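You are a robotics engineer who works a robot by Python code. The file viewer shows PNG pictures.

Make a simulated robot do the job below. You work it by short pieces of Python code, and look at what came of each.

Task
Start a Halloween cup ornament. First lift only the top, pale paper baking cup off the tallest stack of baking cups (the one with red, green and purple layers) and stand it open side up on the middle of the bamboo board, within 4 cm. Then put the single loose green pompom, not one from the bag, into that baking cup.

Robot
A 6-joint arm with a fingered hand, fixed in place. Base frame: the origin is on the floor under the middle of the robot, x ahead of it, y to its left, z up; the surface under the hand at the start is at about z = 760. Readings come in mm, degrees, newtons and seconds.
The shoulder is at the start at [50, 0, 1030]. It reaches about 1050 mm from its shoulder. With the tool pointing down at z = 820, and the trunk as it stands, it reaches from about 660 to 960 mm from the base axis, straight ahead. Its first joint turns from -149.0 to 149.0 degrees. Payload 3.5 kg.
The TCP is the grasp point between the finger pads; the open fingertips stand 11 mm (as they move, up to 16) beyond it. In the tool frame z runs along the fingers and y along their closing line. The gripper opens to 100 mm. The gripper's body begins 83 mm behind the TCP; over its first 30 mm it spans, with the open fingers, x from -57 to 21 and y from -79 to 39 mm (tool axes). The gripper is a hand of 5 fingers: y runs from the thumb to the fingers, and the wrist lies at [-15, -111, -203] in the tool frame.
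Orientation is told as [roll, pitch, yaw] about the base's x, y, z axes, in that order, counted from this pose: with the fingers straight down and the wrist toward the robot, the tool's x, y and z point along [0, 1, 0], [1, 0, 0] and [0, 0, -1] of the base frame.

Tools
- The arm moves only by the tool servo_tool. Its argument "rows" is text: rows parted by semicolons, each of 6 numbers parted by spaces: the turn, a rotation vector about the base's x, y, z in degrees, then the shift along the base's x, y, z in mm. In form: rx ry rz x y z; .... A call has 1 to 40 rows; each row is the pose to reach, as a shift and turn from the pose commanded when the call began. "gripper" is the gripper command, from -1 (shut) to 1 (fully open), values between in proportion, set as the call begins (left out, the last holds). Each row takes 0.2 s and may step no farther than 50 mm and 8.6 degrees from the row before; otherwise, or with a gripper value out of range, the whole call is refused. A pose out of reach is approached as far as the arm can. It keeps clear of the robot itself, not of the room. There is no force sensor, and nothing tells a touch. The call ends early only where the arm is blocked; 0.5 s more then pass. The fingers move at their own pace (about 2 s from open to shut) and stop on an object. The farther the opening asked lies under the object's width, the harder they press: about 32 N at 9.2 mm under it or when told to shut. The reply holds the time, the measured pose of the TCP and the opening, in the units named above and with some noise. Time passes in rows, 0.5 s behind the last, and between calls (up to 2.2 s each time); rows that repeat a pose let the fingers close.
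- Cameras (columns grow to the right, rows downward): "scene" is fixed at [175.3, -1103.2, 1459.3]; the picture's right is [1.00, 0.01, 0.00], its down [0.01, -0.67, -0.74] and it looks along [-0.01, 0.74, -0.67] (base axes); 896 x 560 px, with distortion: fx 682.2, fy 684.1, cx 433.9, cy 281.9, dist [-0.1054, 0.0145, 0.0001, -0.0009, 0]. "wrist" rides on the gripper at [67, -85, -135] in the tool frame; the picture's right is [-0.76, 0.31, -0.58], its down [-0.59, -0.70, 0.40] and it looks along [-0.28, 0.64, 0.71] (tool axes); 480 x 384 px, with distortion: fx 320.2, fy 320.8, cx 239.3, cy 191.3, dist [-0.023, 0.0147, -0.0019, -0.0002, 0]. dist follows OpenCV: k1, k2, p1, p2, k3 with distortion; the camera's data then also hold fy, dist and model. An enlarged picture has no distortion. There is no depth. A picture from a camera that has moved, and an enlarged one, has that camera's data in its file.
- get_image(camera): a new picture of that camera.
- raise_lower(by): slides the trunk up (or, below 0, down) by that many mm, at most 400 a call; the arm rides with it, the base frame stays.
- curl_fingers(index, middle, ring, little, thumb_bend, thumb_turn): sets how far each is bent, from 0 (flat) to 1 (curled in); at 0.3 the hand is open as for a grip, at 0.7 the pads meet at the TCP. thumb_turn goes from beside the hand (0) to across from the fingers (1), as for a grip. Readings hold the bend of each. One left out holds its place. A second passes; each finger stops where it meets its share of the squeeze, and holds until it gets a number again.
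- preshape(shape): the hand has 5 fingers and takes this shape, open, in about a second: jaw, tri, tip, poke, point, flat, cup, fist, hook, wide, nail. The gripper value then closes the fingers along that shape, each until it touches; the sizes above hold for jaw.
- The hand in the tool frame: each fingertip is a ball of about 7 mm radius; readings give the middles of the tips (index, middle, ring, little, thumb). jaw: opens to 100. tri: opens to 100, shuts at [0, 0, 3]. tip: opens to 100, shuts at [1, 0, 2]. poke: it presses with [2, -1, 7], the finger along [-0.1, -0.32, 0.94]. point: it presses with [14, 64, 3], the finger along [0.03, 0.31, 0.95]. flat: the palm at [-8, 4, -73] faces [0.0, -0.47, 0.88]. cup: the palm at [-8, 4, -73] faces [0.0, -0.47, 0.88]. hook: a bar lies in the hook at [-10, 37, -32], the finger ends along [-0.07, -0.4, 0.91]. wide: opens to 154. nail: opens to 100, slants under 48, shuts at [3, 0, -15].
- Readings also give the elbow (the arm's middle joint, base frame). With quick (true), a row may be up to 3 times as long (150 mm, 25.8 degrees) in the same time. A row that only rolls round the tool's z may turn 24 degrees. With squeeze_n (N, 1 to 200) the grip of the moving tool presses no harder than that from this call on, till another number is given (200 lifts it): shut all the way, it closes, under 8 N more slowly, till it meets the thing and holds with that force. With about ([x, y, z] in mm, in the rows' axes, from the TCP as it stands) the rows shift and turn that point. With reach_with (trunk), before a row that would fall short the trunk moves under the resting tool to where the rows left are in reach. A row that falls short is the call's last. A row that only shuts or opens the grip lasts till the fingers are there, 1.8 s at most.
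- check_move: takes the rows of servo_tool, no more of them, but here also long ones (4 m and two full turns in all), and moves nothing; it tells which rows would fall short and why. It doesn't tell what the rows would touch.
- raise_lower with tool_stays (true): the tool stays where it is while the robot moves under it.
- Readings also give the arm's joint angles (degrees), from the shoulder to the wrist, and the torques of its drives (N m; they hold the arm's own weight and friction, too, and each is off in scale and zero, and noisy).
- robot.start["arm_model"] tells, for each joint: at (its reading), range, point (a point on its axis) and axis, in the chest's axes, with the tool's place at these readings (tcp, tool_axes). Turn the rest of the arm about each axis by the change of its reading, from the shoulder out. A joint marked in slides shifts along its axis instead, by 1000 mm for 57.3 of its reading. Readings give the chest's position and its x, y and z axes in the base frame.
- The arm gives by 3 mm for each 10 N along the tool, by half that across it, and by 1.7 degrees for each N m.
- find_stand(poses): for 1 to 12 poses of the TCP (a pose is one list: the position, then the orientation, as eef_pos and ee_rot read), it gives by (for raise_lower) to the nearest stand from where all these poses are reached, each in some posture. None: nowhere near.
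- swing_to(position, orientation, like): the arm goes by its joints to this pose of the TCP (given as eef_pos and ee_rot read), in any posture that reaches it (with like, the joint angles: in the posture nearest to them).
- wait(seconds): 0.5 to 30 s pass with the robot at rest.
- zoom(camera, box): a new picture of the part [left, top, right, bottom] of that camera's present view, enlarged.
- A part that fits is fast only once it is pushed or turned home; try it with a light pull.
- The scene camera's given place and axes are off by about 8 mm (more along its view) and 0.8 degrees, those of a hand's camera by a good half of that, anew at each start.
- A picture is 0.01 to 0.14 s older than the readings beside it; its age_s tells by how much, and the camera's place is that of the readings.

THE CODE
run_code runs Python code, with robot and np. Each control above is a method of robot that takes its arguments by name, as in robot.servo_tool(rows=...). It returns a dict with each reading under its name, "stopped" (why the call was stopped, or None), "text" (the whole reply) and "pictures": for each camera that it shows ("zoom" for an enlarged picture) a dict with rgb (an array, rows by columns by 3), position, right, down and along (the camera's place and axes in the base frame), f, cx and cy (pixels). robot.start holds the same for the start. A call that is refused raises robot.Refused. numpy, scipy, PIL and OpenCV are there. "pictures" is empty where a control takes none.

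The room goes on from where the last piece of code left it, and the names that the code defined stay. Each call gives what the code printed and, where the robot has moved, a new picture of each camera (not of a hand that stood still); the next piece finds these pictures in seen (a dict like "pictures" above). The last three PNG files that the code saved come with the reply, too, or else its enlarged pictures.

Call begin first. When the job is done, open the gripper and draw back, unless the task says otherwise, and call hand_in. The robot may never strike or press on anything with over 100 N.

Request:
begin()

```text
The code runs in /workdir/runs/start0.
time_s: 0.0
eef_pos: [362.8, -500.9, 1121.4]
ee_rot: [0.1, -0.1, 0.0]
opening: 99.7
shape: jaw
bend: [0.3, 0.3, 0.3, 0.3, 0.3, 0.98]
fingertips: [[6.5, 55.2, 0.3], [-11.4, 56.7, 4.5], [-28.2, 57.2, 0.2], [-43.4, 53.4, -21.1], [-0.2, -58.1, 3.4]]
joint angles: [68.4, 118.0, 0.0, 8.5, 34.7, -100.3, -56.6]
joint torques: [0.26, 16.58, 0.07, 11.87, 0.74, 0.45, -0.06]
elbow: [223.4, -433.7, 1274.4]
trunk travel left (down, up): [-525.0, 185.0]
chest position: [-2.9, -0.5, 1029.5]
chest axes: [[1.0, 0.0002, 0.0014], [-0.0002, 1.0, 0.0005], [-0.0014, -0.0005, 1.0]]
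at 0 s; pictures: scene, wrist
```

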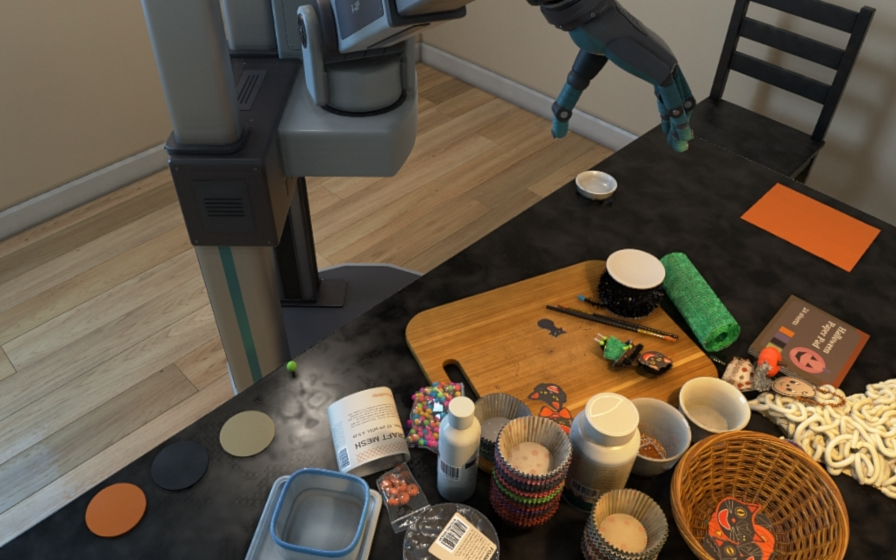

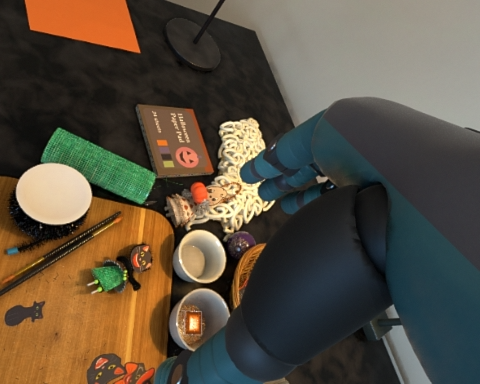

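```python
print(robot.start.keys())
for k,v in robot.start.items():
    if k not in('pictures','text'): print(k,v)
for c,p in robot.start['pictures'].items():
    print(c,{k:v for k,v in p.items() if k!='rgb'})
a=robot.zoom(camera='scene',box=[440,380,640,540])
b=robot.zoom(camera='scene',box=[390,230,730,450])
c=robot.zoom(camera='scene',box=[230,330,380,430])
```

```text
dict_keys(['stopped', 'text', 'time_s', 'eef_pos', 'ee_rot', 'opening', 'shape', 'bend', 'fingertips', 'joint angles', 'joint torques', 'elbow', 'trunk travel left (down, up)', 'chest position', 'chest axes', 'pictures', 'arm_model'])
stopped None
time_s 0.0
eef_pos [362.8, -500.9, 1121.4]
ee_rot [0.1, -0.1, 0.0]
opening 99.7
shape jaw
bend [0.3, 0.3, 0.3, 0.3, 0.3, 0.98]
fingertips [[6.5, 55.2, 0.3], [-11.4, 56.7, 4.5], [-28.2, 57.2, 0.2], [-43.4, 53.4, -21.1], [-0.2, -58.1, 3.4]]
joint angles [68.4, 118.0, 0.0, 8.5, 34.7, -100.3, -56.6]
joint torques [0.26, 16.58, 0.07, 11.87, 0.74, 0.45, -0.06]
elbow [223.4, -433.7, 1274.4]
trunk travel left (down, up) [-525.0, 185.0]
chest position [-2.9, -0.5, 1029.5]
chest axes [[1.0, 0.0002, 0.0014], [-0.0002, 1.0, 0.0005], [-0.0014, -0.0005, 1.0]]
arm_model {'at': [68.43, 117.97, 0.0, 8.46, 34.66, -100.33, -56.61], 'range': [[-147.0, 147.0], [38.0, 138.0], [0.0, 0.0], [0.0, 19.0], [-164.0, 164.0], [-115.0, 115.0], [-172.0, 172.0]], 'point': [[51.2, 0.4, -129.8], [51.4, 0.5, 0.2], [168.5, -295.1, 169.0], [223.1, -432.8, 247.7], [223.1, -432.8, 247.7], [255.6, -514.9, 294.5], [294.6, -514.9, 242.6]], 'axis': [[-0.0014, -0.0005, -1.0], [-0.93, -0.3676, 0.0014], [0.0, 0.0, 0.0], [0.3253, -0.8211, 0.4689], [0.3253, -0.8211, 0.4689], [-0.6676, -0.5506, -0.5011], [0.6004, -0.0004, -0.7997]], 'slides': [False, False, False, True, False, False, False], 'tcp': [366.5, -500.0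, 91.4], 'tool_axes': [[-0.0001, 1.0, -0.0005], [1.0, 0.0001, -0.0017], [-0.0017, -0.0005, -1.0]]}
scene {'position': array([  175.3, -1103.2,  1459.3]), 'right': array([1.    , 0.0077, 0.    ]), 'down': array([ 0.0052, -0.6719, -0.7407]), 'along': array([-0.0057,  0.7406, -0.6719]), 'f': 682.2, 'cx': 433.9, 'cy': 281.9, 'fy': 684.1, 'dist': array([-1.054e-01,  1.450e-02,  1.000e-04, -9.000e-04,  0.000e+00]), 'model': 'radial', 'age_s': 0.069}
wrist {'position': array([ 276.2, -433.6, 1256. ]), 'right': array([ 0.3059, -0.7564,  0.5782]), 'down': array([-0.7032, -0.5889, -0.3984]), 'along': array([ 0.6419, -0.2848, -0.7119]), 'f': 320.2, 'cx': 239.3, 'cy': 191.3, 'fy': 320.8, 'dist': array([-0.023 ,  0.0147, -0.0019, -0.0002,  0.    ]), 'model': 'radial', 'age_s': 0.034}
at 0 s; pictures: 002_zoom.png, 003_zoom.png, 004_zoom.png
```

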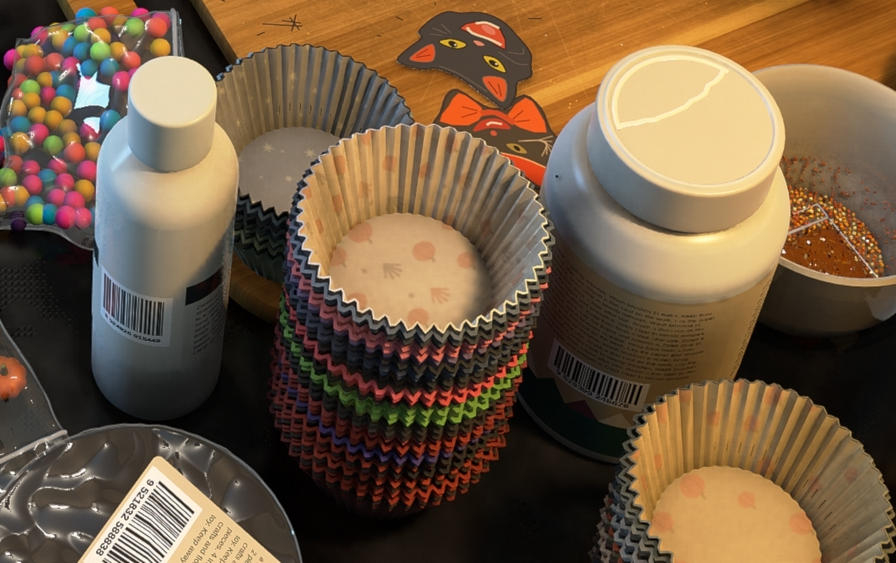

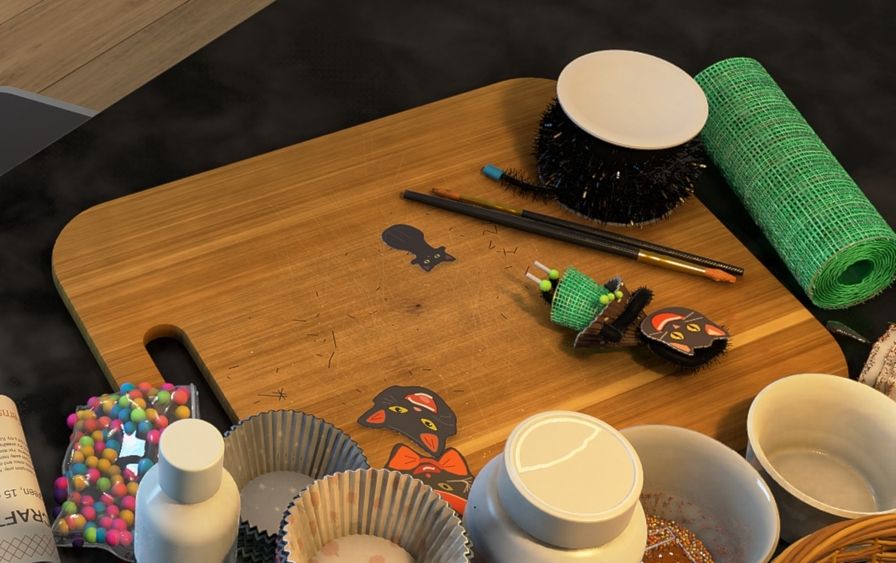

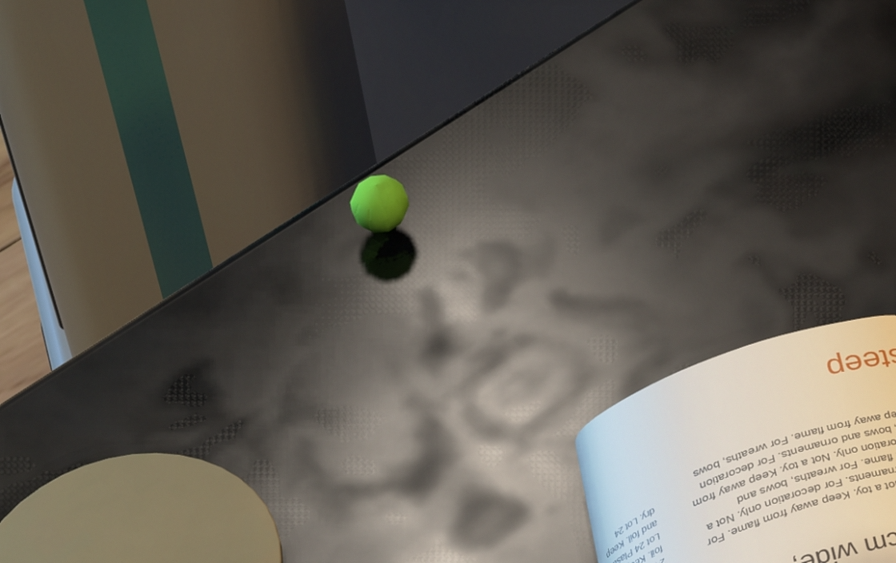

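```python
import cv2
from PIL import Image, ImageDraw
from scipy.spatial.transform import Rotation as Rot
def ray(p,u,v):
    K=np.array([[p['f'],0,p['cx']],[0,p.get('fy',p['f']),p['cy']],[0,0,1]])
    d=p.get('dist',None)
    if d is None: d=np.zeros(5)
    xy=cv2.undistortPoints(np.array([[[u,v]]],float),K,np.array(d,float))[0,0]
    r=np.array(p['right'])*xy[0]+np.array(p['down'])*xy[1]+np.array(p['along'])
    return np.array(p['position'],float),r/np.linalg.norm(r)
def onz(p,u,v,z):
    o,r=ray(p,u,v); return o+r*(z-o[2])/r[2]
def proj(p,X):
    X=np.atleast_2d(np.array(X,float))-p['position']
    c=np.stack([X@p['right'],X@p['down'],X@p['along']],1)
    K=np.array([[p['f'],0,p['cx']],[0,p.get('fy',p['f']),p['cy']],[0,0,1]])
    d=p.get('dist',None)
    if d is None: d=np.zeros(5)
    uv,_=cv2.projectPoints(c,np.zeros(3),np.zeros(3),K,np.array(d,float))
    return uv[:,0]
def tri(obs):
    A=np.zeros((3,3));b=np.zeros(3)
    rs=[ray(*o) for o in obs]
    for o,r in rs:
        M=np.eye(3)-np.outer(r,r);A+=M;b+=M@o
    X=np.linalg.solve(A,b)
    return X,[np.linalg.norm(np.cross(X-o,r)) for o,r in rs]
np.set_printoptions(precision=1,suppress=True)
S0=robot.start['pictures']['scene'];W0=robot.start['pictures']['wrist']
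Z1=a['pictures']['zoom'];Z2=b['pictures']['zoom'];Z3=c['pictures']['zoom']
print({k:v for k,v in Z1.items() if k!='rgb'})
print('pompom',onz(Z3,380,203,767), 14/1, )
print('cat',tri([(Z2,405,238),(W0,14,316)]))
print('spool',tri([(Z2,632,99),(W0,54,194)]))
print('orange',tri([(S0,778,183),(W0,28,30)]),tri([(S0,850,271),(W0,140,52)]))
for n,uv in dict(a=(52,250),b=(90,208),c=(520,78),d=(835,335),e=(240,420)).items(): print(n,onz(Z2,*uv,775))
for z in (820,840,860,880):
    pts=np.array([onz(Z1,*uv,z) for uv in [(297,225),(552,240),(415,125),(430,332)]])
    print(z,pts.mean(0),np.linalg.norm(pts[0]-pts[1]),np.linalg.norm(pts[2]-pts[3]))
print('stack bottom front',onz(Z1,390,515,760))
```

```text
{'position': array([  175.3, -1103.2,  1459.3]), 'right': array([1., 0., 0.]), 'down': array([ 0. , -0.7, -0.7]), 'along': array([-0. ,  0.7, -0.7]), 'f': 2313.4, 'cx': 78.5, 'cy': -332.7, 'age_s': 0.069}
pompom [ -18.7 -509.   767. ] 14.0
cat (array([ 331.7, -425.5,  764.5]), [np.float64(1.1705283548910976), np.float64(1.1705283548910541)])
spool (array([ 461. , -372.2,  824.5]), [np.float64(2.5629063934530683), np.float64(2.5629063934530505)])
orange (array([ 717.8, -165.8,  813.1]), [np.float64(36.414622428690244), np.float64(36.41462242869018)]) (array([ 853.8, -293.6,  760.2]), [np.float64(7.159960995489467), np.float64(7.159960995489424)])
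a [ 131.2 -446.5  775. ]
b [ 151.6 -413.3  775. ]
c [ 415.2 -297.1  775. ]
d [ 547.  -505.4  775. ]
e [ 230.4 -564.1  775. ]
820 [ 283.8 -668.7  820. ] 82.19514899406954 79.09592420175045
840 [ 280.4 -682.3  840. ] 79.62373810734755 76.62147013631144
860 [ 277.  -695.9  860. ] 77.05232722062554 74.14701607087278
880 [ 273.6 -709.5  880. ] 74.48091633390347 71.67256200543413
stack bottom front [ 272.3 -735.9  760. ]
at 0 s; pictures: none, as the robot has not moved
```

```python
a1=robot.zoom(camera='scene',box=[480,405,590,535])
a2=robot.zoom(camera='scene',box=[490,440,580,500])
a3=robot.zoom(camera='scene',box=[570,475,690,560])
```

```text
at 0 s; pictures: 005_zoom.png, 006_zoom.png, 007_zoom.png
```

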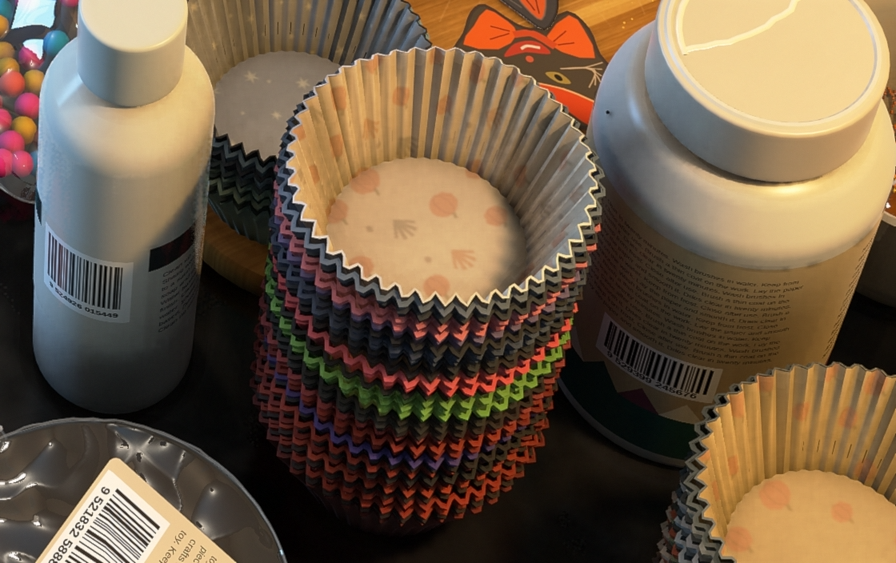

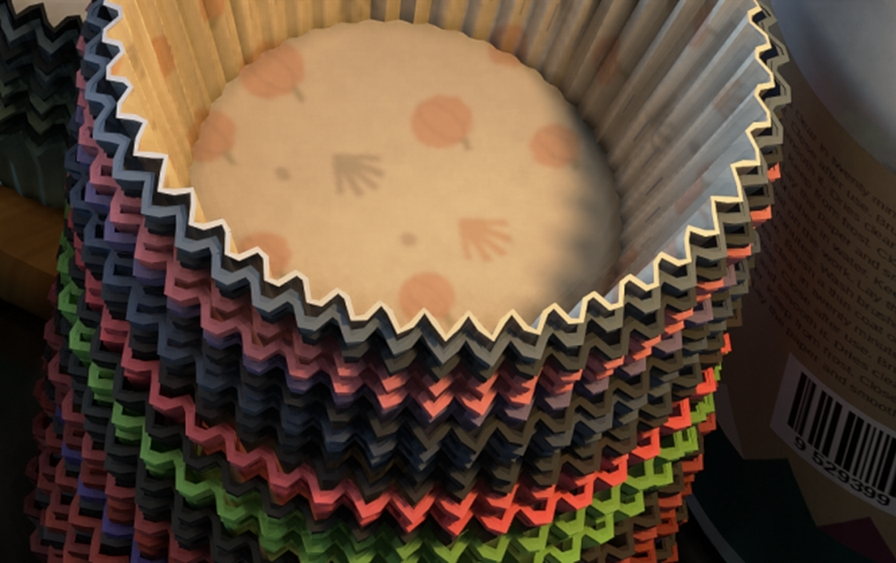

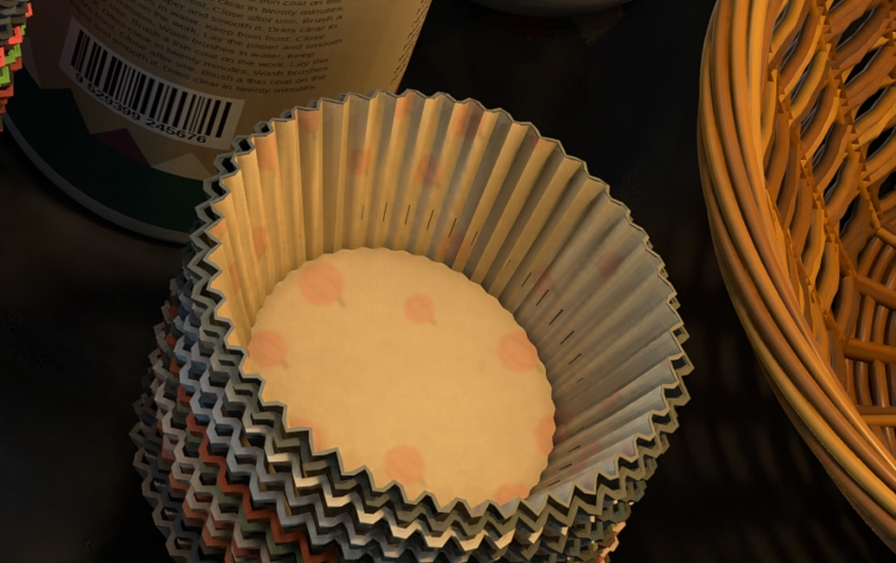

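```python
import time
R0=np.array([[0,1,0],[1,0,0],[0,0,-1.]]).T
def rpy2R(r): return Rot.from_euler('xyz',r,degrees=True).as_matrix()@R0
def R2rpy(R): return Rot.from_matrix(R@R0.T).as_euler('xyz',degrees=True)
def show(r,keys=('time_s','eef_pos','ee_rot','opening','shape','bend','fingertips','stopped')):
    print({k:r.get(k) for k in keys})
def montage(imgs,name,cols=2,labels=None):
    h=max(i.shape[0] for i in imgs);w=max(i.shape[1] for i in imgs)
    rows=(len(imgs)+cols-1)//cols
    M=np.zeros((rows*h,cols*w,3),np.uint8)
    for k,i in enumerate(imgs):
        i=np.ascontiguousarray(i).copy()
        if labels: cv2.putText(i,str(labels[k]),(8,24),cv2.FONT_HERSHEY_SIMPLEX,0.7,(255,255,0),2)
        M[(k//cols)*h:(k//cols)*h+i.shape[0],(k%cols)*w:(k%cols)*w+i.shape[1]]=i
    Image.fromarray(M).save(name)
def gam(i,g=0.6): return (255*(i/255.)**g).astype(np.uint8)
ims=[];lab=[];HP={}
r=robot.preshape(shape='tip');show(r)
for g in (1,0.2,-0.2,-0.6):
    r=robot.servo_tool(rows='0 0 0 0 0 0',gripper=g);show(r)
    z=robot.zoom(camera='scene',box=[520,10,720,170])['pictures']['zoom']
    HP[('tip',g)]=(r,z)
    ims.append(gam(z['rgb']));lab.append(f'tip {g}')
montage(ims,'m.png',2,lab)
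```

```text
{'time_s': 0.9, 'eef_pos': [362.5, -500.6, 1121.2], 'ee_rot': [0.1, -0.1, 0.0], 'opening': 99.7, 'shape': 'tip', 'bend': [0.3, 0.9, 0.91, 0.92, 0.29, 0.98], 'fingertips': [[1.2, 55.3, 0.0], [-9.0, -10.7, -30.1], [-24.6, -14.4, -35.7], [-34.8, -13.7, -42.6], [-0.2, -58.1, 3.4]], 'stopped': None}
{'time_s': 2.3, 'eef_pos': [363.9, -500.6, 1120.8], 'ee_rot': [0.1, -0.1, 0.0], 'opening': 99.7, 'shape': 'tip', 'bend': [0.3, 0.91, 0.93, 0.96, 0.29, 0.98], 'fingertips': [[1.2, 55.3, 0.0], [-9.2, -12.0, -31.7], [-23.5, -15.5, -40.9], [-33.6, -14.6, -49.1], [-0.2, -58.1, 3.4]], 'stopped': None}
{'time_s': 3.7, 'eef_pos': [364.0, -500.6, 1120.3], 'ee_rot': [0.2, -0.1, 0.0], 'opening': 57.2, 'shape': 'tip', 'bend': [0.46, 0.91, 0.93, 0.96, 0.43, 1.0], 'fingertips': [[0.1, 36.9, 3.3], [-9.2, -12.0, -31.7], [-23.5, -15.5, -40.9], [-33.6, -14.6, -49.1], [0.2, -38.9, 3.5]], 'stopped': None}
{'time_s': 5.2, 'eef_pos': [364.0, -500.6, 1120.3], 'ee_rot': [0.2, -0.1, 0.0], 'opening': 38.1, 'shape': 'tip', 'bend': [0.54, 0.91, 0.94, 0.96, 0.55, 1.0], 'fingertips': [[1.0, 25.6, 4.1], [-8.8, -11.4, -31.5], [-23.9, -16.5, -41.2], [-33.0, -16.6, -48.3], [-0.3, -26.4, 2.5]], 'stopped': None}
{'time_s': 6.5, 'eef_pos': [364.0, -500.6, 1120.3], 'ee_rot': [0.2, -0.1, 0.0], 'opening': 24.8, 'shape': 'tip', 'bend': [0.62, 0.91, 0.94, 0.96, 0.61, 1.0], 'fingertips': [[1.1, 16.5, 1.7], [-8.4, -12.0, -32.1], [-23.9, -16.5, -41.2], [-33.0, -16.6, -48.3], [0.3, -17.8, 3.1]], 'stopped': None}
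at 6 s; pictures: scene, wrist, m.png
```

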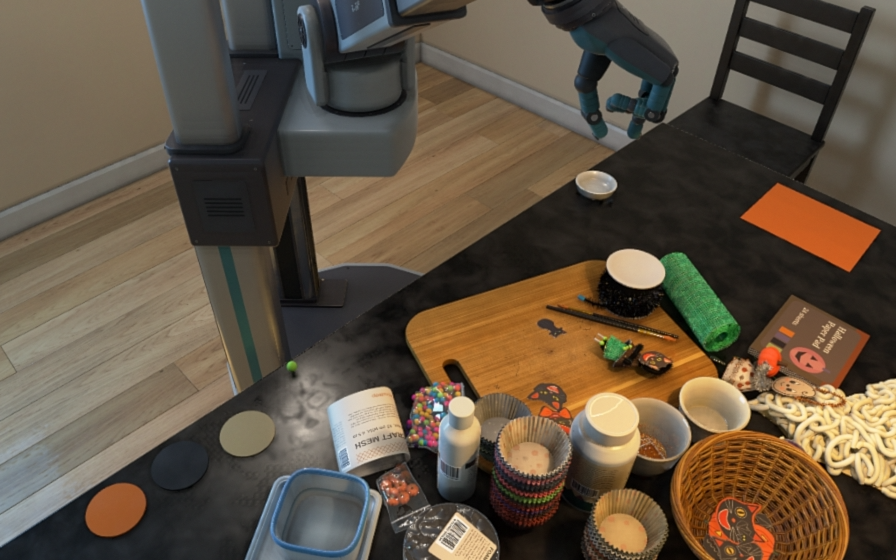

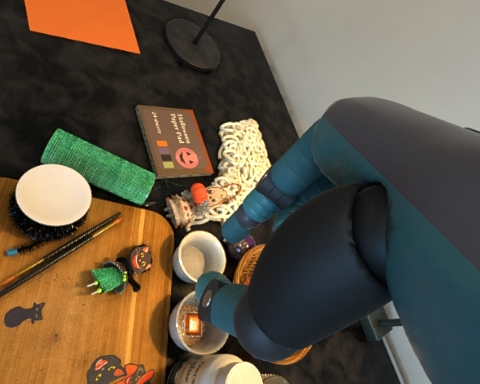

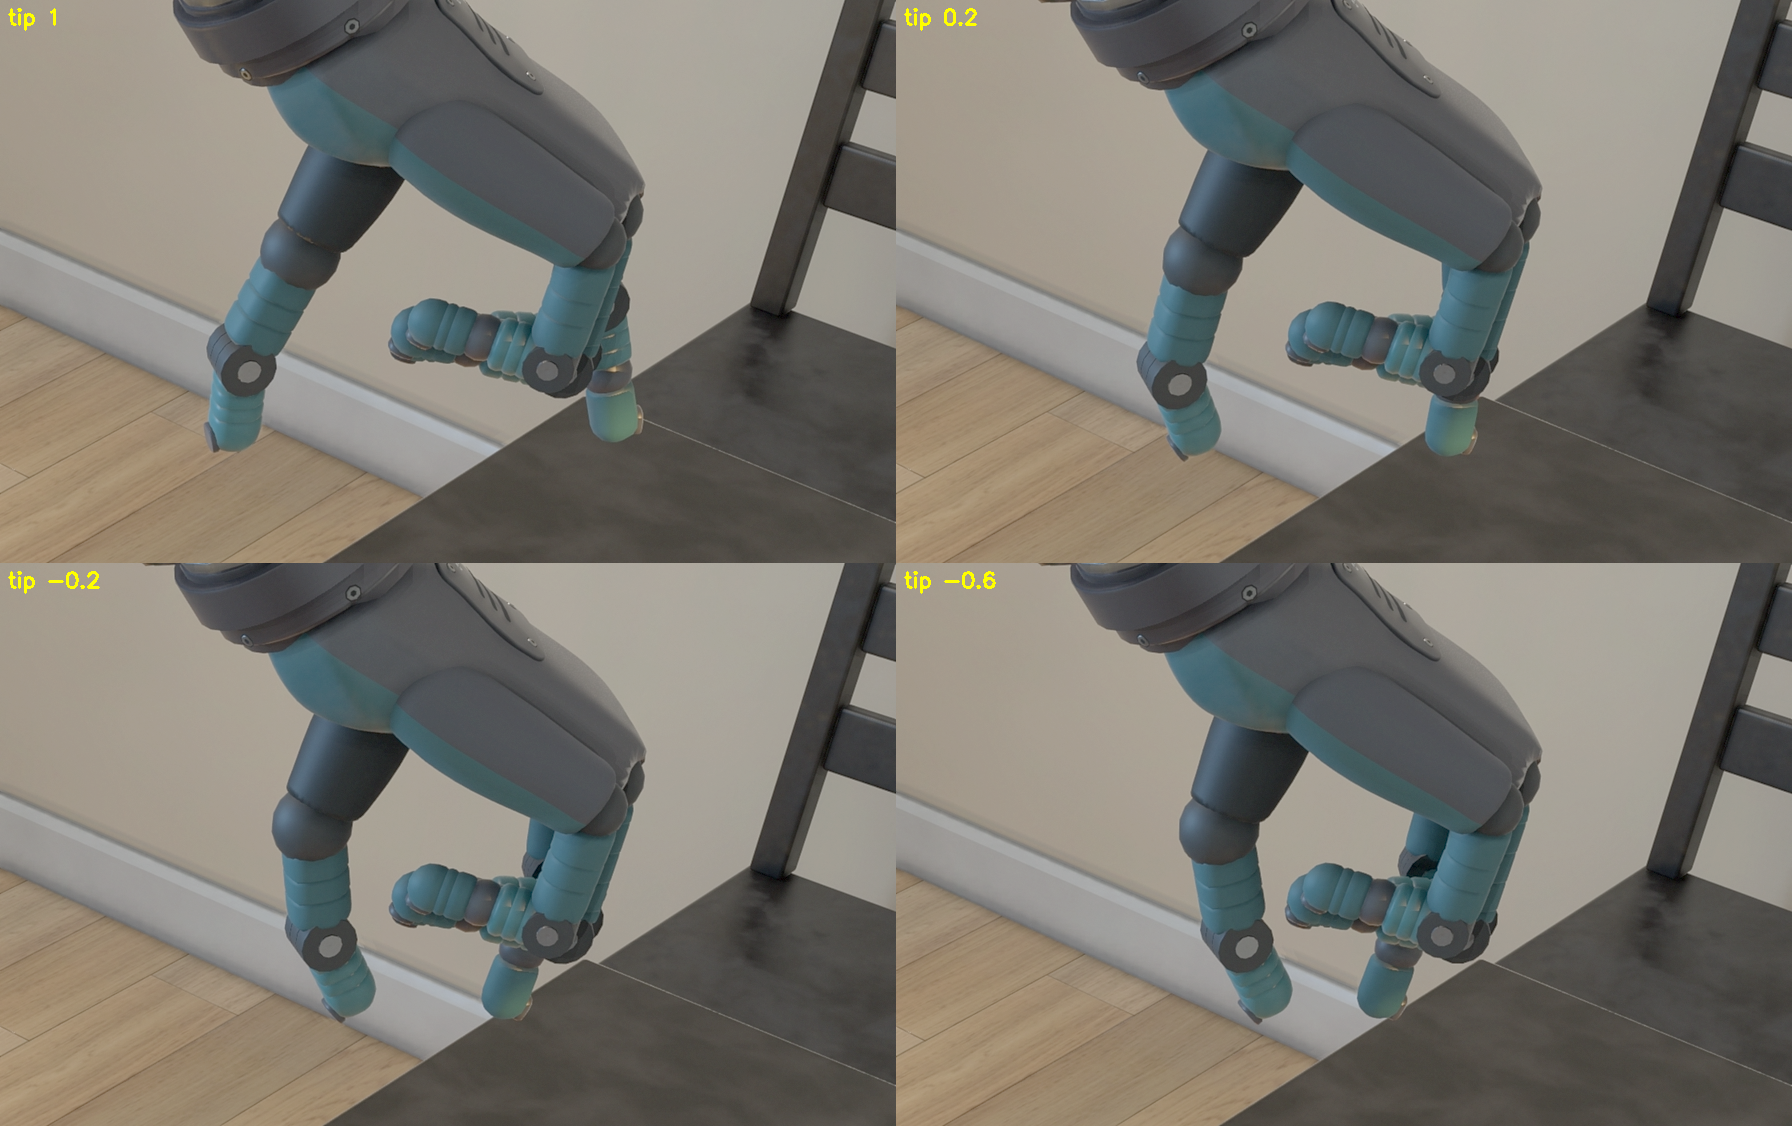

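```python
LAST={'r':r}
def state():
    r=LAST['r']; return np.array(r['eef_pos'],float),rpy2R(r['ee_rot'])
CMD={'p':np.array([363.5,-500.7,1120.6]),'R':rpy2R([0.1,-0.1,0])}
def mkrows(p0,Ra,p1,Rb,step=30,astep=6,minrows=1):
    dv=Rot.from_matrix(Rb@Ra.T).as_rotvec(degrees=True);dp=np.array(p1,float)-p0
    n=int(max(minrows,np.ceil(np.linalg.norm(dp)/step),np.ceil(np.linalg.norm(dv)/astep)))
    return [np.r_[dv*k/n,dp*k/n] for k in range(1,n+1)]
def fmt(rows): return '; '.join(' '.join(f'{x:.3f}' for x in row) for row in rows)
def chk(p,rpy):
    rows=mkrows(CMD['p'],CMD['R'],p,rpy2R(rpy),45,8)
    return robot.check_move(rows=fmt(rows))['text']
def go(p,rpy=None,step=30,astep=6,hold=0,quiet=False,**kw):
    Rb=CMD['R'] if rpy is None else (rpy if np.shape(rpy)==(3,3) else rpy2R(rpy))
    rows=mkrows(CMD['p'],CMD['R'],p,Rb,step,astep)
    rows+= [rows[-1]]*hold
    assert len(rows)<=40,len(rows)
    r=robot.servo_tool(rows=fmt(rows),**kw)
    LAST['r']=r
    CMD['p']=np.array(p,float);CMD['R']=Rb
    pm,Rm=state()
    err=np.linalg.norm(pm-CMD['p']);aerr=np.linalg.norm(Rot.from_matrix(Rm@Rb.T).as_rotvec(degrees=True))
    if not quiet: print('t',r['time_s'],'pos',r['eef_pos'],'rot',r['ee_rot'],'open',r['opening'],'err',np.round(pm-CMD['p'],1),round(aerr,2),'stopped',r['stopped'])
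    if r['stopped'] or err>6 or aerr>3:
        print('!!',r['text']); CMD['p']=pm;CMD['R']=Rm
        raise RuntimeError('fell short')
    return r
stack=np.array([277,-696,860.])
def viewpose(tgt,yaw,off=(62,54,100),roll=0,pitch=0):
    R=rpy2R([roll,pitch,yaw]); return np.array(tgt)-R@np.array(off,float),[roll,pitch,yaw]
for yaw in (0,-30,-68,-100,-130,-160):
    p,o=viewpose(stack,yaw,(62,60,120));print(yaw,p,chk(p,o))
```

```text
0 [ 217. -758.  980.] would fall short: row 1, 2, 3, 4, 5, 6, 7, 8 (row 1: the arm would meet the robot's body; short by 34.0 mm and 0.0 degrees; the last pose is in reach with the trunk moved by 100.0 mm; with reach_with the robot looks for a place from which the rows are in reach)
fingertips at the last pose, as now bent (base frame): [[235.0, -757.0, 978.0], [206.0, -767.0, 1013.0], [201.0, -782.0, 1022.0], [202.0, -791.0, 1030.0], [200.0, -758.0, 978.0]]
-30 [ 194.  -719.7  980. ] every row is in reach
fingertips at the last pose, as now bent (base frame): [[210.0, -727.0, 978.0], [180.0, -721.0, 1013.0], [168.0, -732.0, 1022.0], [165.0, -740.0, 1030.0], [179.0, -711.0, 978.0]]
-68 [ 197.  -663.6  980. ] every row is in reach
fingertips at the last pose, as now bent (base frame): [[205.0, -679.0, 978.0], [185.0, -656.0, 1013.0], [170.0, -657.0, 1022.0], [162.0, -661.0, 1030.0], [191.0, -647.0, 978.0]]
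-100 [ 226.4 -626.1  980. ] every row is in reach
fingertips at the last pose, as now bent (base frame): [[225.0, -643.0, 978.0], [221.0, -613.0, 1013.0], [207.0, -605.0, 1022.0], [198.0, -605.0, 1030.0], [231.0, -608.0, 978.0]]
-130 [ 268.1 -610.2  980. ] every row is in reach
fingertips at the last pose, as now bent (base frame): [[259.0, -624.0, 978.0], [270.0, -595.0, 1013.0], [262.0, -582.0, 1022.0], [254.0, -577.0, 1030.0], [281.0, -596.0, 978.0]]
-160 [ 312.2 -617.2  980. ] every row is in reach
fingertips at the last pose, as now bent (base frame): [[298.0, -624.0, 978.0], [321.0, -605.0, 1013.0], [321.0, -589.0, 1022.0], [317.0, -581.0, 1030.0], [330.0, -611.0, 978.0]]
at 6 s; pictures: scene, wrist
```

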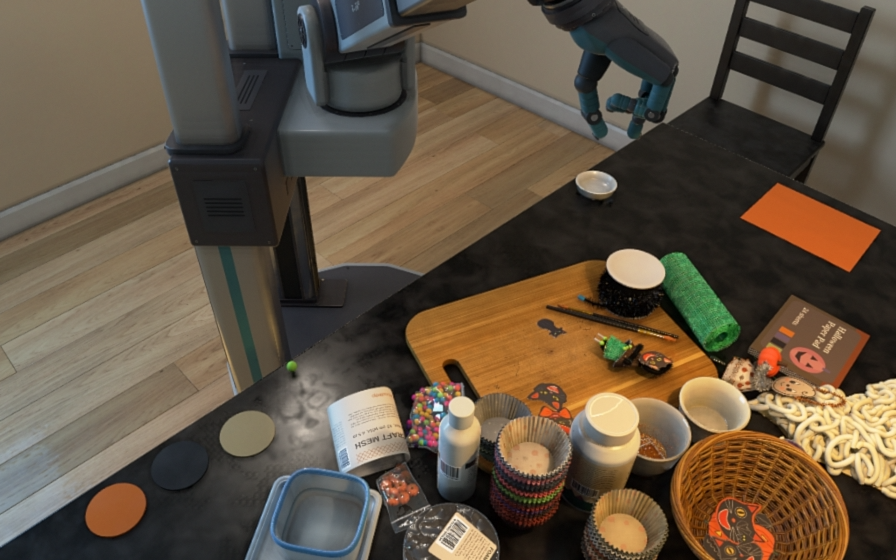

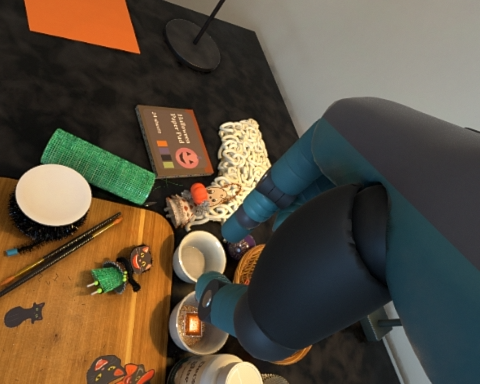

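```python
VIEWS=[]
def snap(tag):
    r=robot.get_image(camera='wrist'); 
    s=robot.get_image(camera='scene')
    VIEWS.append(dict(tag=tag,w=r['pictures']['wrist'],s=s['pictures']['scene'],r=LAST['r'],r2={k:v for k,v in r.items() if k!='pictures'}))
    return VIEWS[-1]
p,o=viewpose(stack,-68,(62,60,130))
print(chk([300,-640,1100],[0,0,-45]))
go([300,-640,1100],[0,0,-45],hold=1)
v=snap('hi-45')
go(p,o,hold=1)
v=snap('-68')
print(v['r2'])
z=robot.zoom(camera='wrist',box=[40,110,240,270]);v['z']=z['pictures']['zoom']
```

```text
every row is in reach
fingertips at the last pose, as now bent (base frame): [[314.0, -651.0, 1098.0], [286.0, -638.0, 1133.0], [272.0, -645.0, 1142.0], [267.0, -652.0, 1150.0], [288.0, -627.0, 1098.0]]
t 8.5 pos [301.9, -641.3, 1101.5] rot [0.0, 0.0, -44.8] open 24.1 err [ 1.9 -1.3  1.5] 0.2 stopped None
t 10.3 pos [197.5, -664.2, 990.6] rot [0.1, 0.2, -67.8] open 24.1 err [ 0.5 -0.6  0.6] 0.3 stopped None
{'stopped': None, 'text': 'taken', 'taken': ''}
at 10 s; pictures: scene, wrist, 032_zoom.png
```

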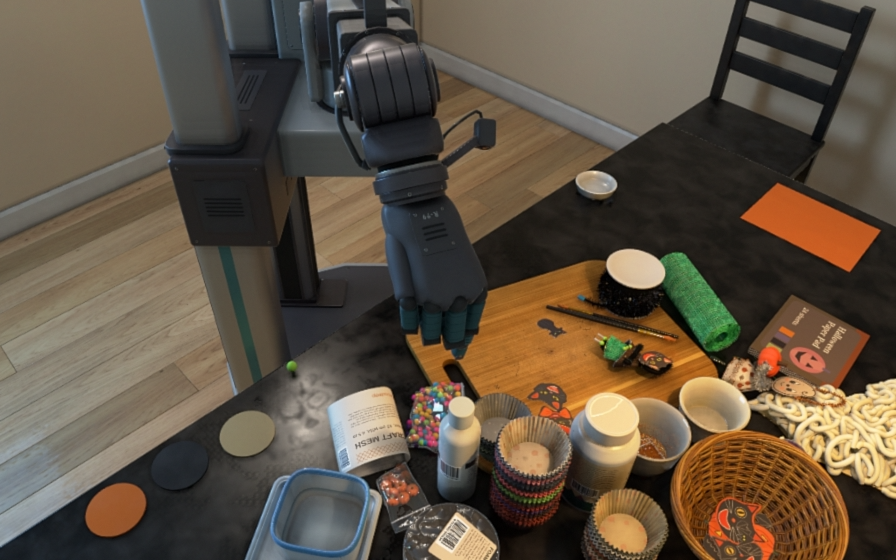

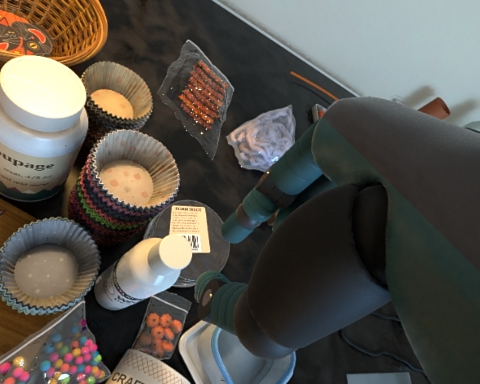

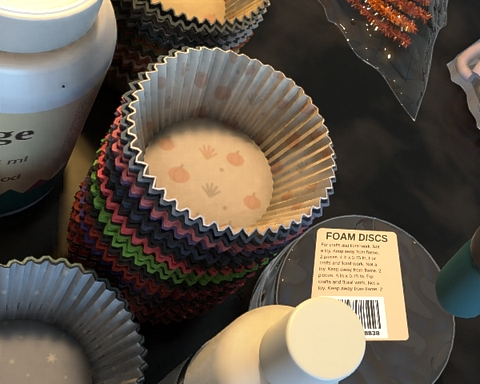

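```python
def zoomat(cam,p,X,half):
    u,v=proj(p,X)[0]
    W,H=(480,384) if cam=='wrist' else (896,560)
    hh=half*H/W
    u=min(max(u,half),W-half);v=min(max(v,hh),H-hh)
    return robot.zoom(camera=cam,box=[int(u-half),int(v-hh),int(u+half),int(v+hh)])['pictures']['zoom']
v=VIEWS[-1]; v['z']=zoomat('wrist',v['w'],stack,60)
ims=[v['w']['rgb'],v['z']['rgb']]
for yaw in (-100,-130,-160):
    p,o=viewpose(stack,yaw,(62,60,130))
    go(p,o,hold=2)
    v=snap(str(yaw)); v['z']=zoomat('wrist',v['w'],stack,60)
    ims+=[v['w']['rgb'],v['z']['rgb']]
    print(LAST['r']['joint angles'],LAST['r']['elbow'])
montage(ims,'m.png',4)
```

```text
t 12.2 pos [228.0, -625.0, 989.4] rot [-0.1, 0.1, -99.9] open 24.1 err [ 1.6  1.1 -0.6] 0.17 stopped None
[70.2, 106.7, 0.0, 5.1, -18.1, -74.3, 29.5] [203.0, -424.9, 1164.0]
t 13.7 pos [270.1, -609.8, 990.3] rot [-0.2, -0.1, -130.3] open 24.1 err [2.  0.4 0.3] 0.37 stopped None
[61.3, 105.6, 0.0, 7.4, -34.5, -90.5, 63.9] [283.8, -432.0, 1166.8]
t 15.2 pos [313.2, -616.7, 989.7] rot [-0.1, 0.3, -159.8] open 24.1 err [ 1.   0.5 -0.3] 0.37 stopped None
[57.3, 103.7, 0.0, 12.1, -38.0, -108.5, 91.6] [359.6, -483.2, 1168.9]
at 15 s; pictures: scene, wrist, m.png
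```

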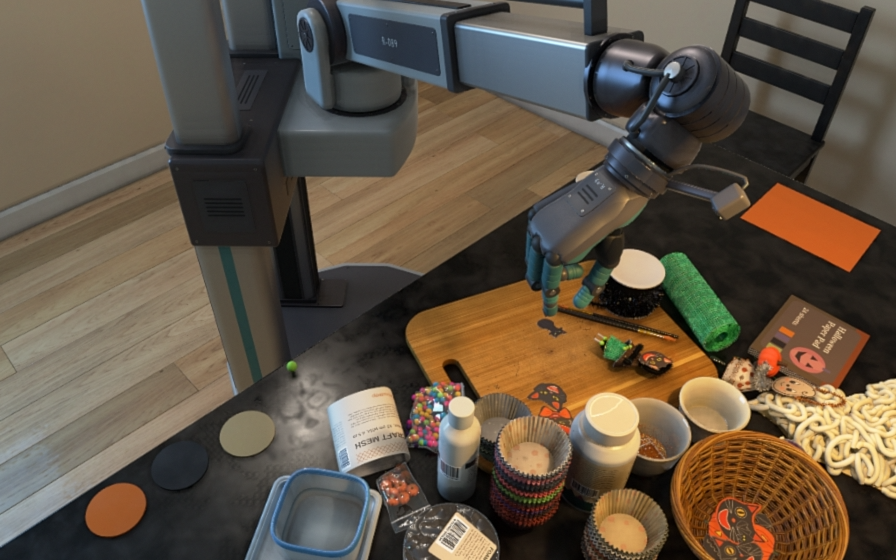

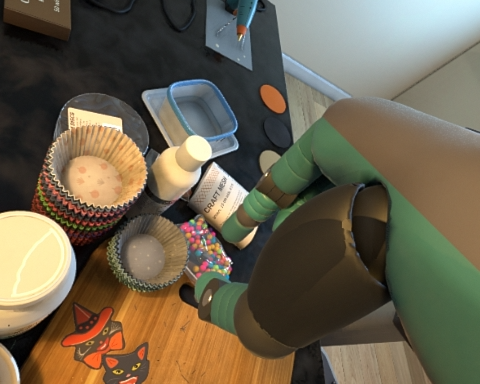

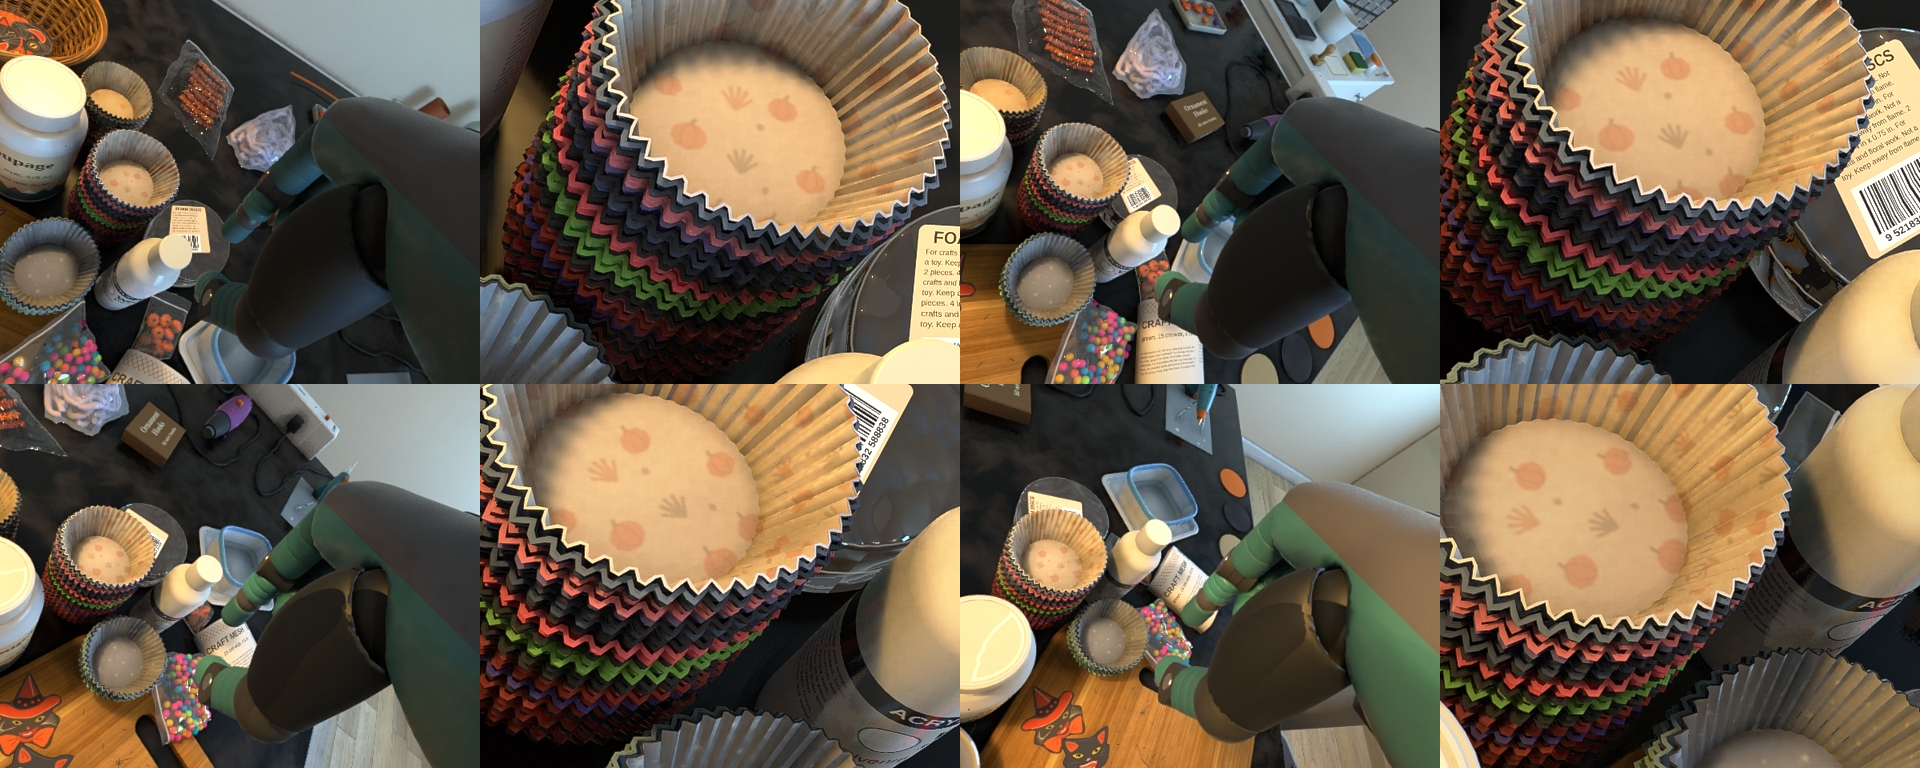

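```python
Vz=[v['z'] for v in VIEWS[1:5]]
A=[(279,127),(228,97),(165,87),(120,111)];B=[(285,191),(261,156),(220,129),(195,131)]
Z5=a2['pictures']['zoom']
for nm,P,s in (('A',A,(408,239)),('B',B,(282,173))):
    X,e=tri([(z,*uv) for z,uv in zip(Vz,P)]);print(nm,X,np.round(e,1))
    X,e=tri([(z,*uv) for z,uv in zip(Vz,P)]+[(Z5,*s)]);print(nm,X,np.round(e,1))
np.set_printoptions(precision=4,suppress=True)
for v in VIEWS:
    pm=np.array(v['r']['eef_pos']);Rm=rpy2R(v['r']['ee_rot'])
    w=v['w'];print(v['tag'],Rm.T@(w['position']-pm),Rm.T@w['right'],Rm.T@w['along'])
np.set_printoptions(precision=1,suppress=True)
```

```text
A [ 287.9 -722.6  853.4] [5.2 1.4 2.5 4.8]
A [ 284.7 -720.6  855.2] [ 5.8  3.8  5.7  5.3 13.6]
B [ 275.  -713.7  850.4] [3.4 1.2 2.9 3.5]
B [ 271.8 -711.5  852.7] [ 3.9  3.9  6.6  3.7 14.1]
hi-45 [  67.1275  -87.5182 -133.4   ] [-0.7582  0.3043 -0.5766] [-0.2829  0.6433  0.7115]
-68 [  66.4596  -86.5269 -134.383 ] [-0.7577  0.3073 -0.5757] [-0.2818  0.6416  0.7133]
-100 [  64.9552  -85.616  -135.4644] [-0.7578  0.3055 -0.5765] [-0.2833  0.6419  0.7125]
-130 [  66.2339  -83.6068 -134.5781] [-0.7563  0.3064 -0.5779] [-0.2846  0.6414  0.7125]
-160 [  64.8588  -84.3775 -135.1735] [-0.7566  0.3068 -0.5774] [-0.2837  0.6417  0.7126]
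at 15 s; pictures: none, as the robot has not moved
```

```python
def mosaic(cam,scale=3,skip=()):
    W,H=(480,384) if cam=='wrist' else (896,560)
    tiles=[]
    for j in range(scale):
        for i in range(scale):
            if (i,j) in skip: continue
            box=[int(W*i/scale),int(H*j/scale),int(W*(i+1)/scale),int(H*(j+1)/scale)]
            tiles.append(robot.zoom(camera=cam,box=box)['pictures']['zoom'])
    t0=tiles[0];f=t0['f']
    f0=320.2 if cam=='wrist' else 682.2
    s=f/f0;Wn,Hn=int(W*s*1.06),int(H*s*1.06)
    cx,cy=Wn/2,Hn/2
    M=np.zeros((Hn,Wn,3),np.uint8)
    for t in tiles:
        k=f/t['f']
        Aff=np.array([[k,0,cx-k*t['cx']],[0,k,cy-k*t['cy']]])
        im=cv2.warpAffine(t['rgb'],Aff,(Wn,Hn),flags=cv2.INTER_CUBIC,borderMode=cv2.BORDER_REPLICATE)
        m=cv2.warpAffine(np.ones(t['rgb'].shape[:2],np.uint8),Aff,(Wn,Hn),flags=cv2.INTER_NEAREST)
        M[m>0]=im[m>0]
    return dict(rgb=M,position=np.mean([t['position'] for t in tiles],0),right=np.mean([t['right'] for t in tiles],0),down=np.mean([t['down'] for t in tiles],0),along=np.mean([t['along'] for t in tiles],0),f=f,cx=cx,cy=cy),tiles
t=time.time()
m,tl=mosaic('wrist',3,skip=[(2,1),(2,2)])
print(time.time()-t)
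for t_ in tl: print(t_['f'],t_['cx'],t_['cy'],t_['position'],np.round(t_['along']*1000,1))
print(LAST['r']['pictures'].keys())
w=LAST['r']['pictures'].get('wrist')
if w: print(w['position'])
Image.fromarray(m['rgb']).save('m.png')
```

```text
5.2556774616241455
950.6 715.7 570.4 [ 414.2 -648.9 1125.2] [-697.1   47.1 -715.5]
955.5 237.7 572.1 [ 414.2 -648.9 1125.2] [-697.1   47.1 -715.5]
949.2 -239.7 570.0 [ 414.2 -648.9 1125.2] [-697.1   47.1 -715.5]
948.7 715.3 188.5 [ 414.2 -648.9 1125.2] [-697.1   47.1 -715.5]
957.4 237.7 189.6 [ 414.2 -648.9 1125.2] [-697.1   47.1 -715.5]
944.3 713.8 -191.2 [ 414.2 -648.9 1125.2] [-697.1   47.1 -715.5]
947.3 237.7 -191.6 [ 414.2 -648.9 1125.2] [-697.1   47.1 -715.5]
dict_keys([])
at 15 s; pictures: m.png
```

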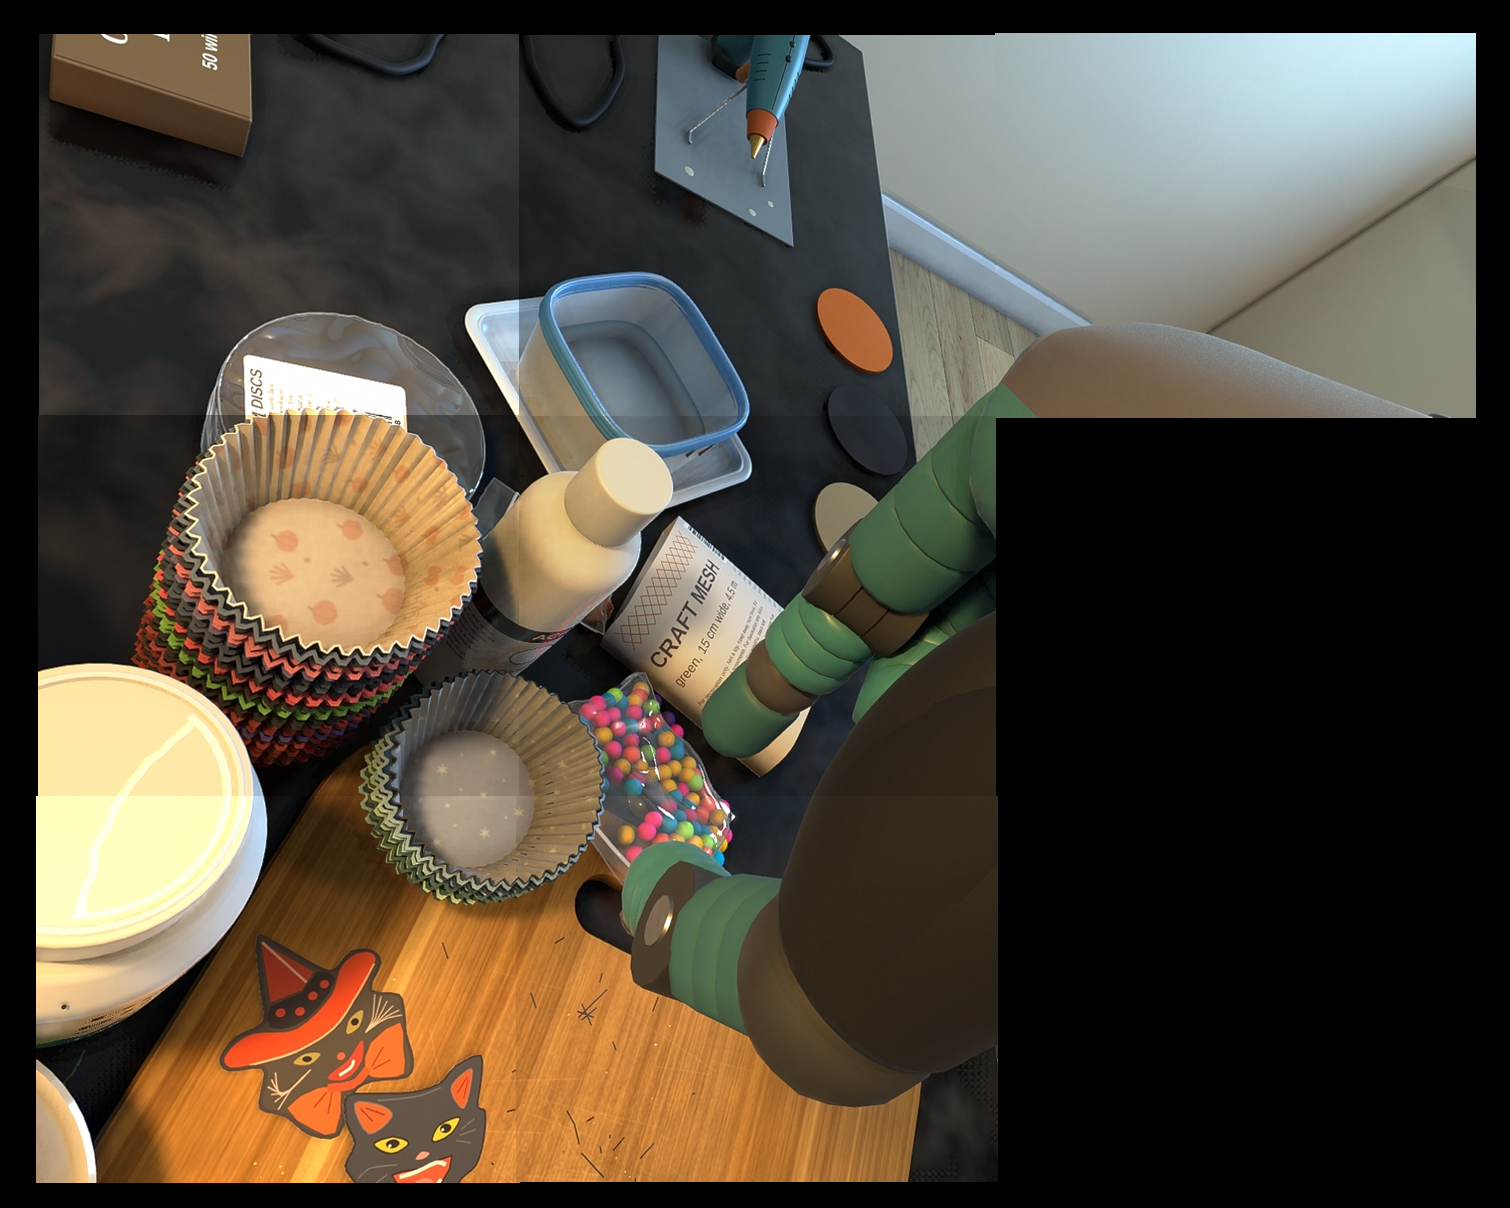

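```python
MV=[]
def addview(tag):
    m,_=mosaic('wrist',3,skip=[(2,0),(2,1),(2,2)])
    s=robot.get_image(camera='scene')['pictures']['scene']
    pm,Rm=state()
    zs=zoomat('scene',s,pm,75)
    MV.append(dict(tag=tag,m=m,r=LAST['r'],s=s,zs=zs,cmd=(CMD['p'].copy(),CMD['R'].copy())))
addview('s-160')
stack=np.array([281,-718,885.])
plan=[('s-125',viewpose(stack,-125,(55,50,115))),
      ('s-90',viewpose(stack,-90,(55,50,115))),
      ('s-55',viewpose(stack,-55,(55,50,115))),
      ('s-20',viewpose(stack,-20,(55,50,125)))]
for tag,(p,o) in plan:
    t=chk(p,o);print(tag,p,t.split('\n')[0])
    if 'every row' in t:
        go(p,o,hold=2);addview(tag)
montage([cv2.resize(v['m']['rgb'][:,:1010],None,fx=.5,fy=.5,interpolation=cv2.INTER_AREA) for v in MV],'m.png',3,[v['tag'] for v in MV])
```

```text
s-125 [ 264.6 -645.5 1000. ] every row is in reach
t 17.1 pos [264.5, -646.0, 1002.3] rot [0.0, 0.0, -125.1] open 24.1 err [-0.1 -0.5  2.3] 0.1 stopped None
s-90 [ 226. -668. 1000.] every row is in reach
t 18.9 pos [226.4, -668.5, 1002.1] rot [0.1, 0.2, -89.7] open 24.1 err [ 0.4 -0.5  2.1] 0.37 stopped None
s-55 [ 207.3 -708.6 1000. ] every row is in reach
t 20.7 pos [207.4, -709.8, 1001.0] rot [-0.1, 0.0, -55.0] open 24.1 err [ 0.1 -1.2  1. ] 0.1 stopped None
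s-20 [ 215.2 -752.6 1010. ] every row is in reach
t 22.4 pos [216.0, -753.8, 1009.7] rot [-0.2, 0.0, -20.0] open 24.1 err [ 0.8 -1.2 -0.3] 0.2 stopped None
at 22 s; pictures: scene, wrist, m.png
```

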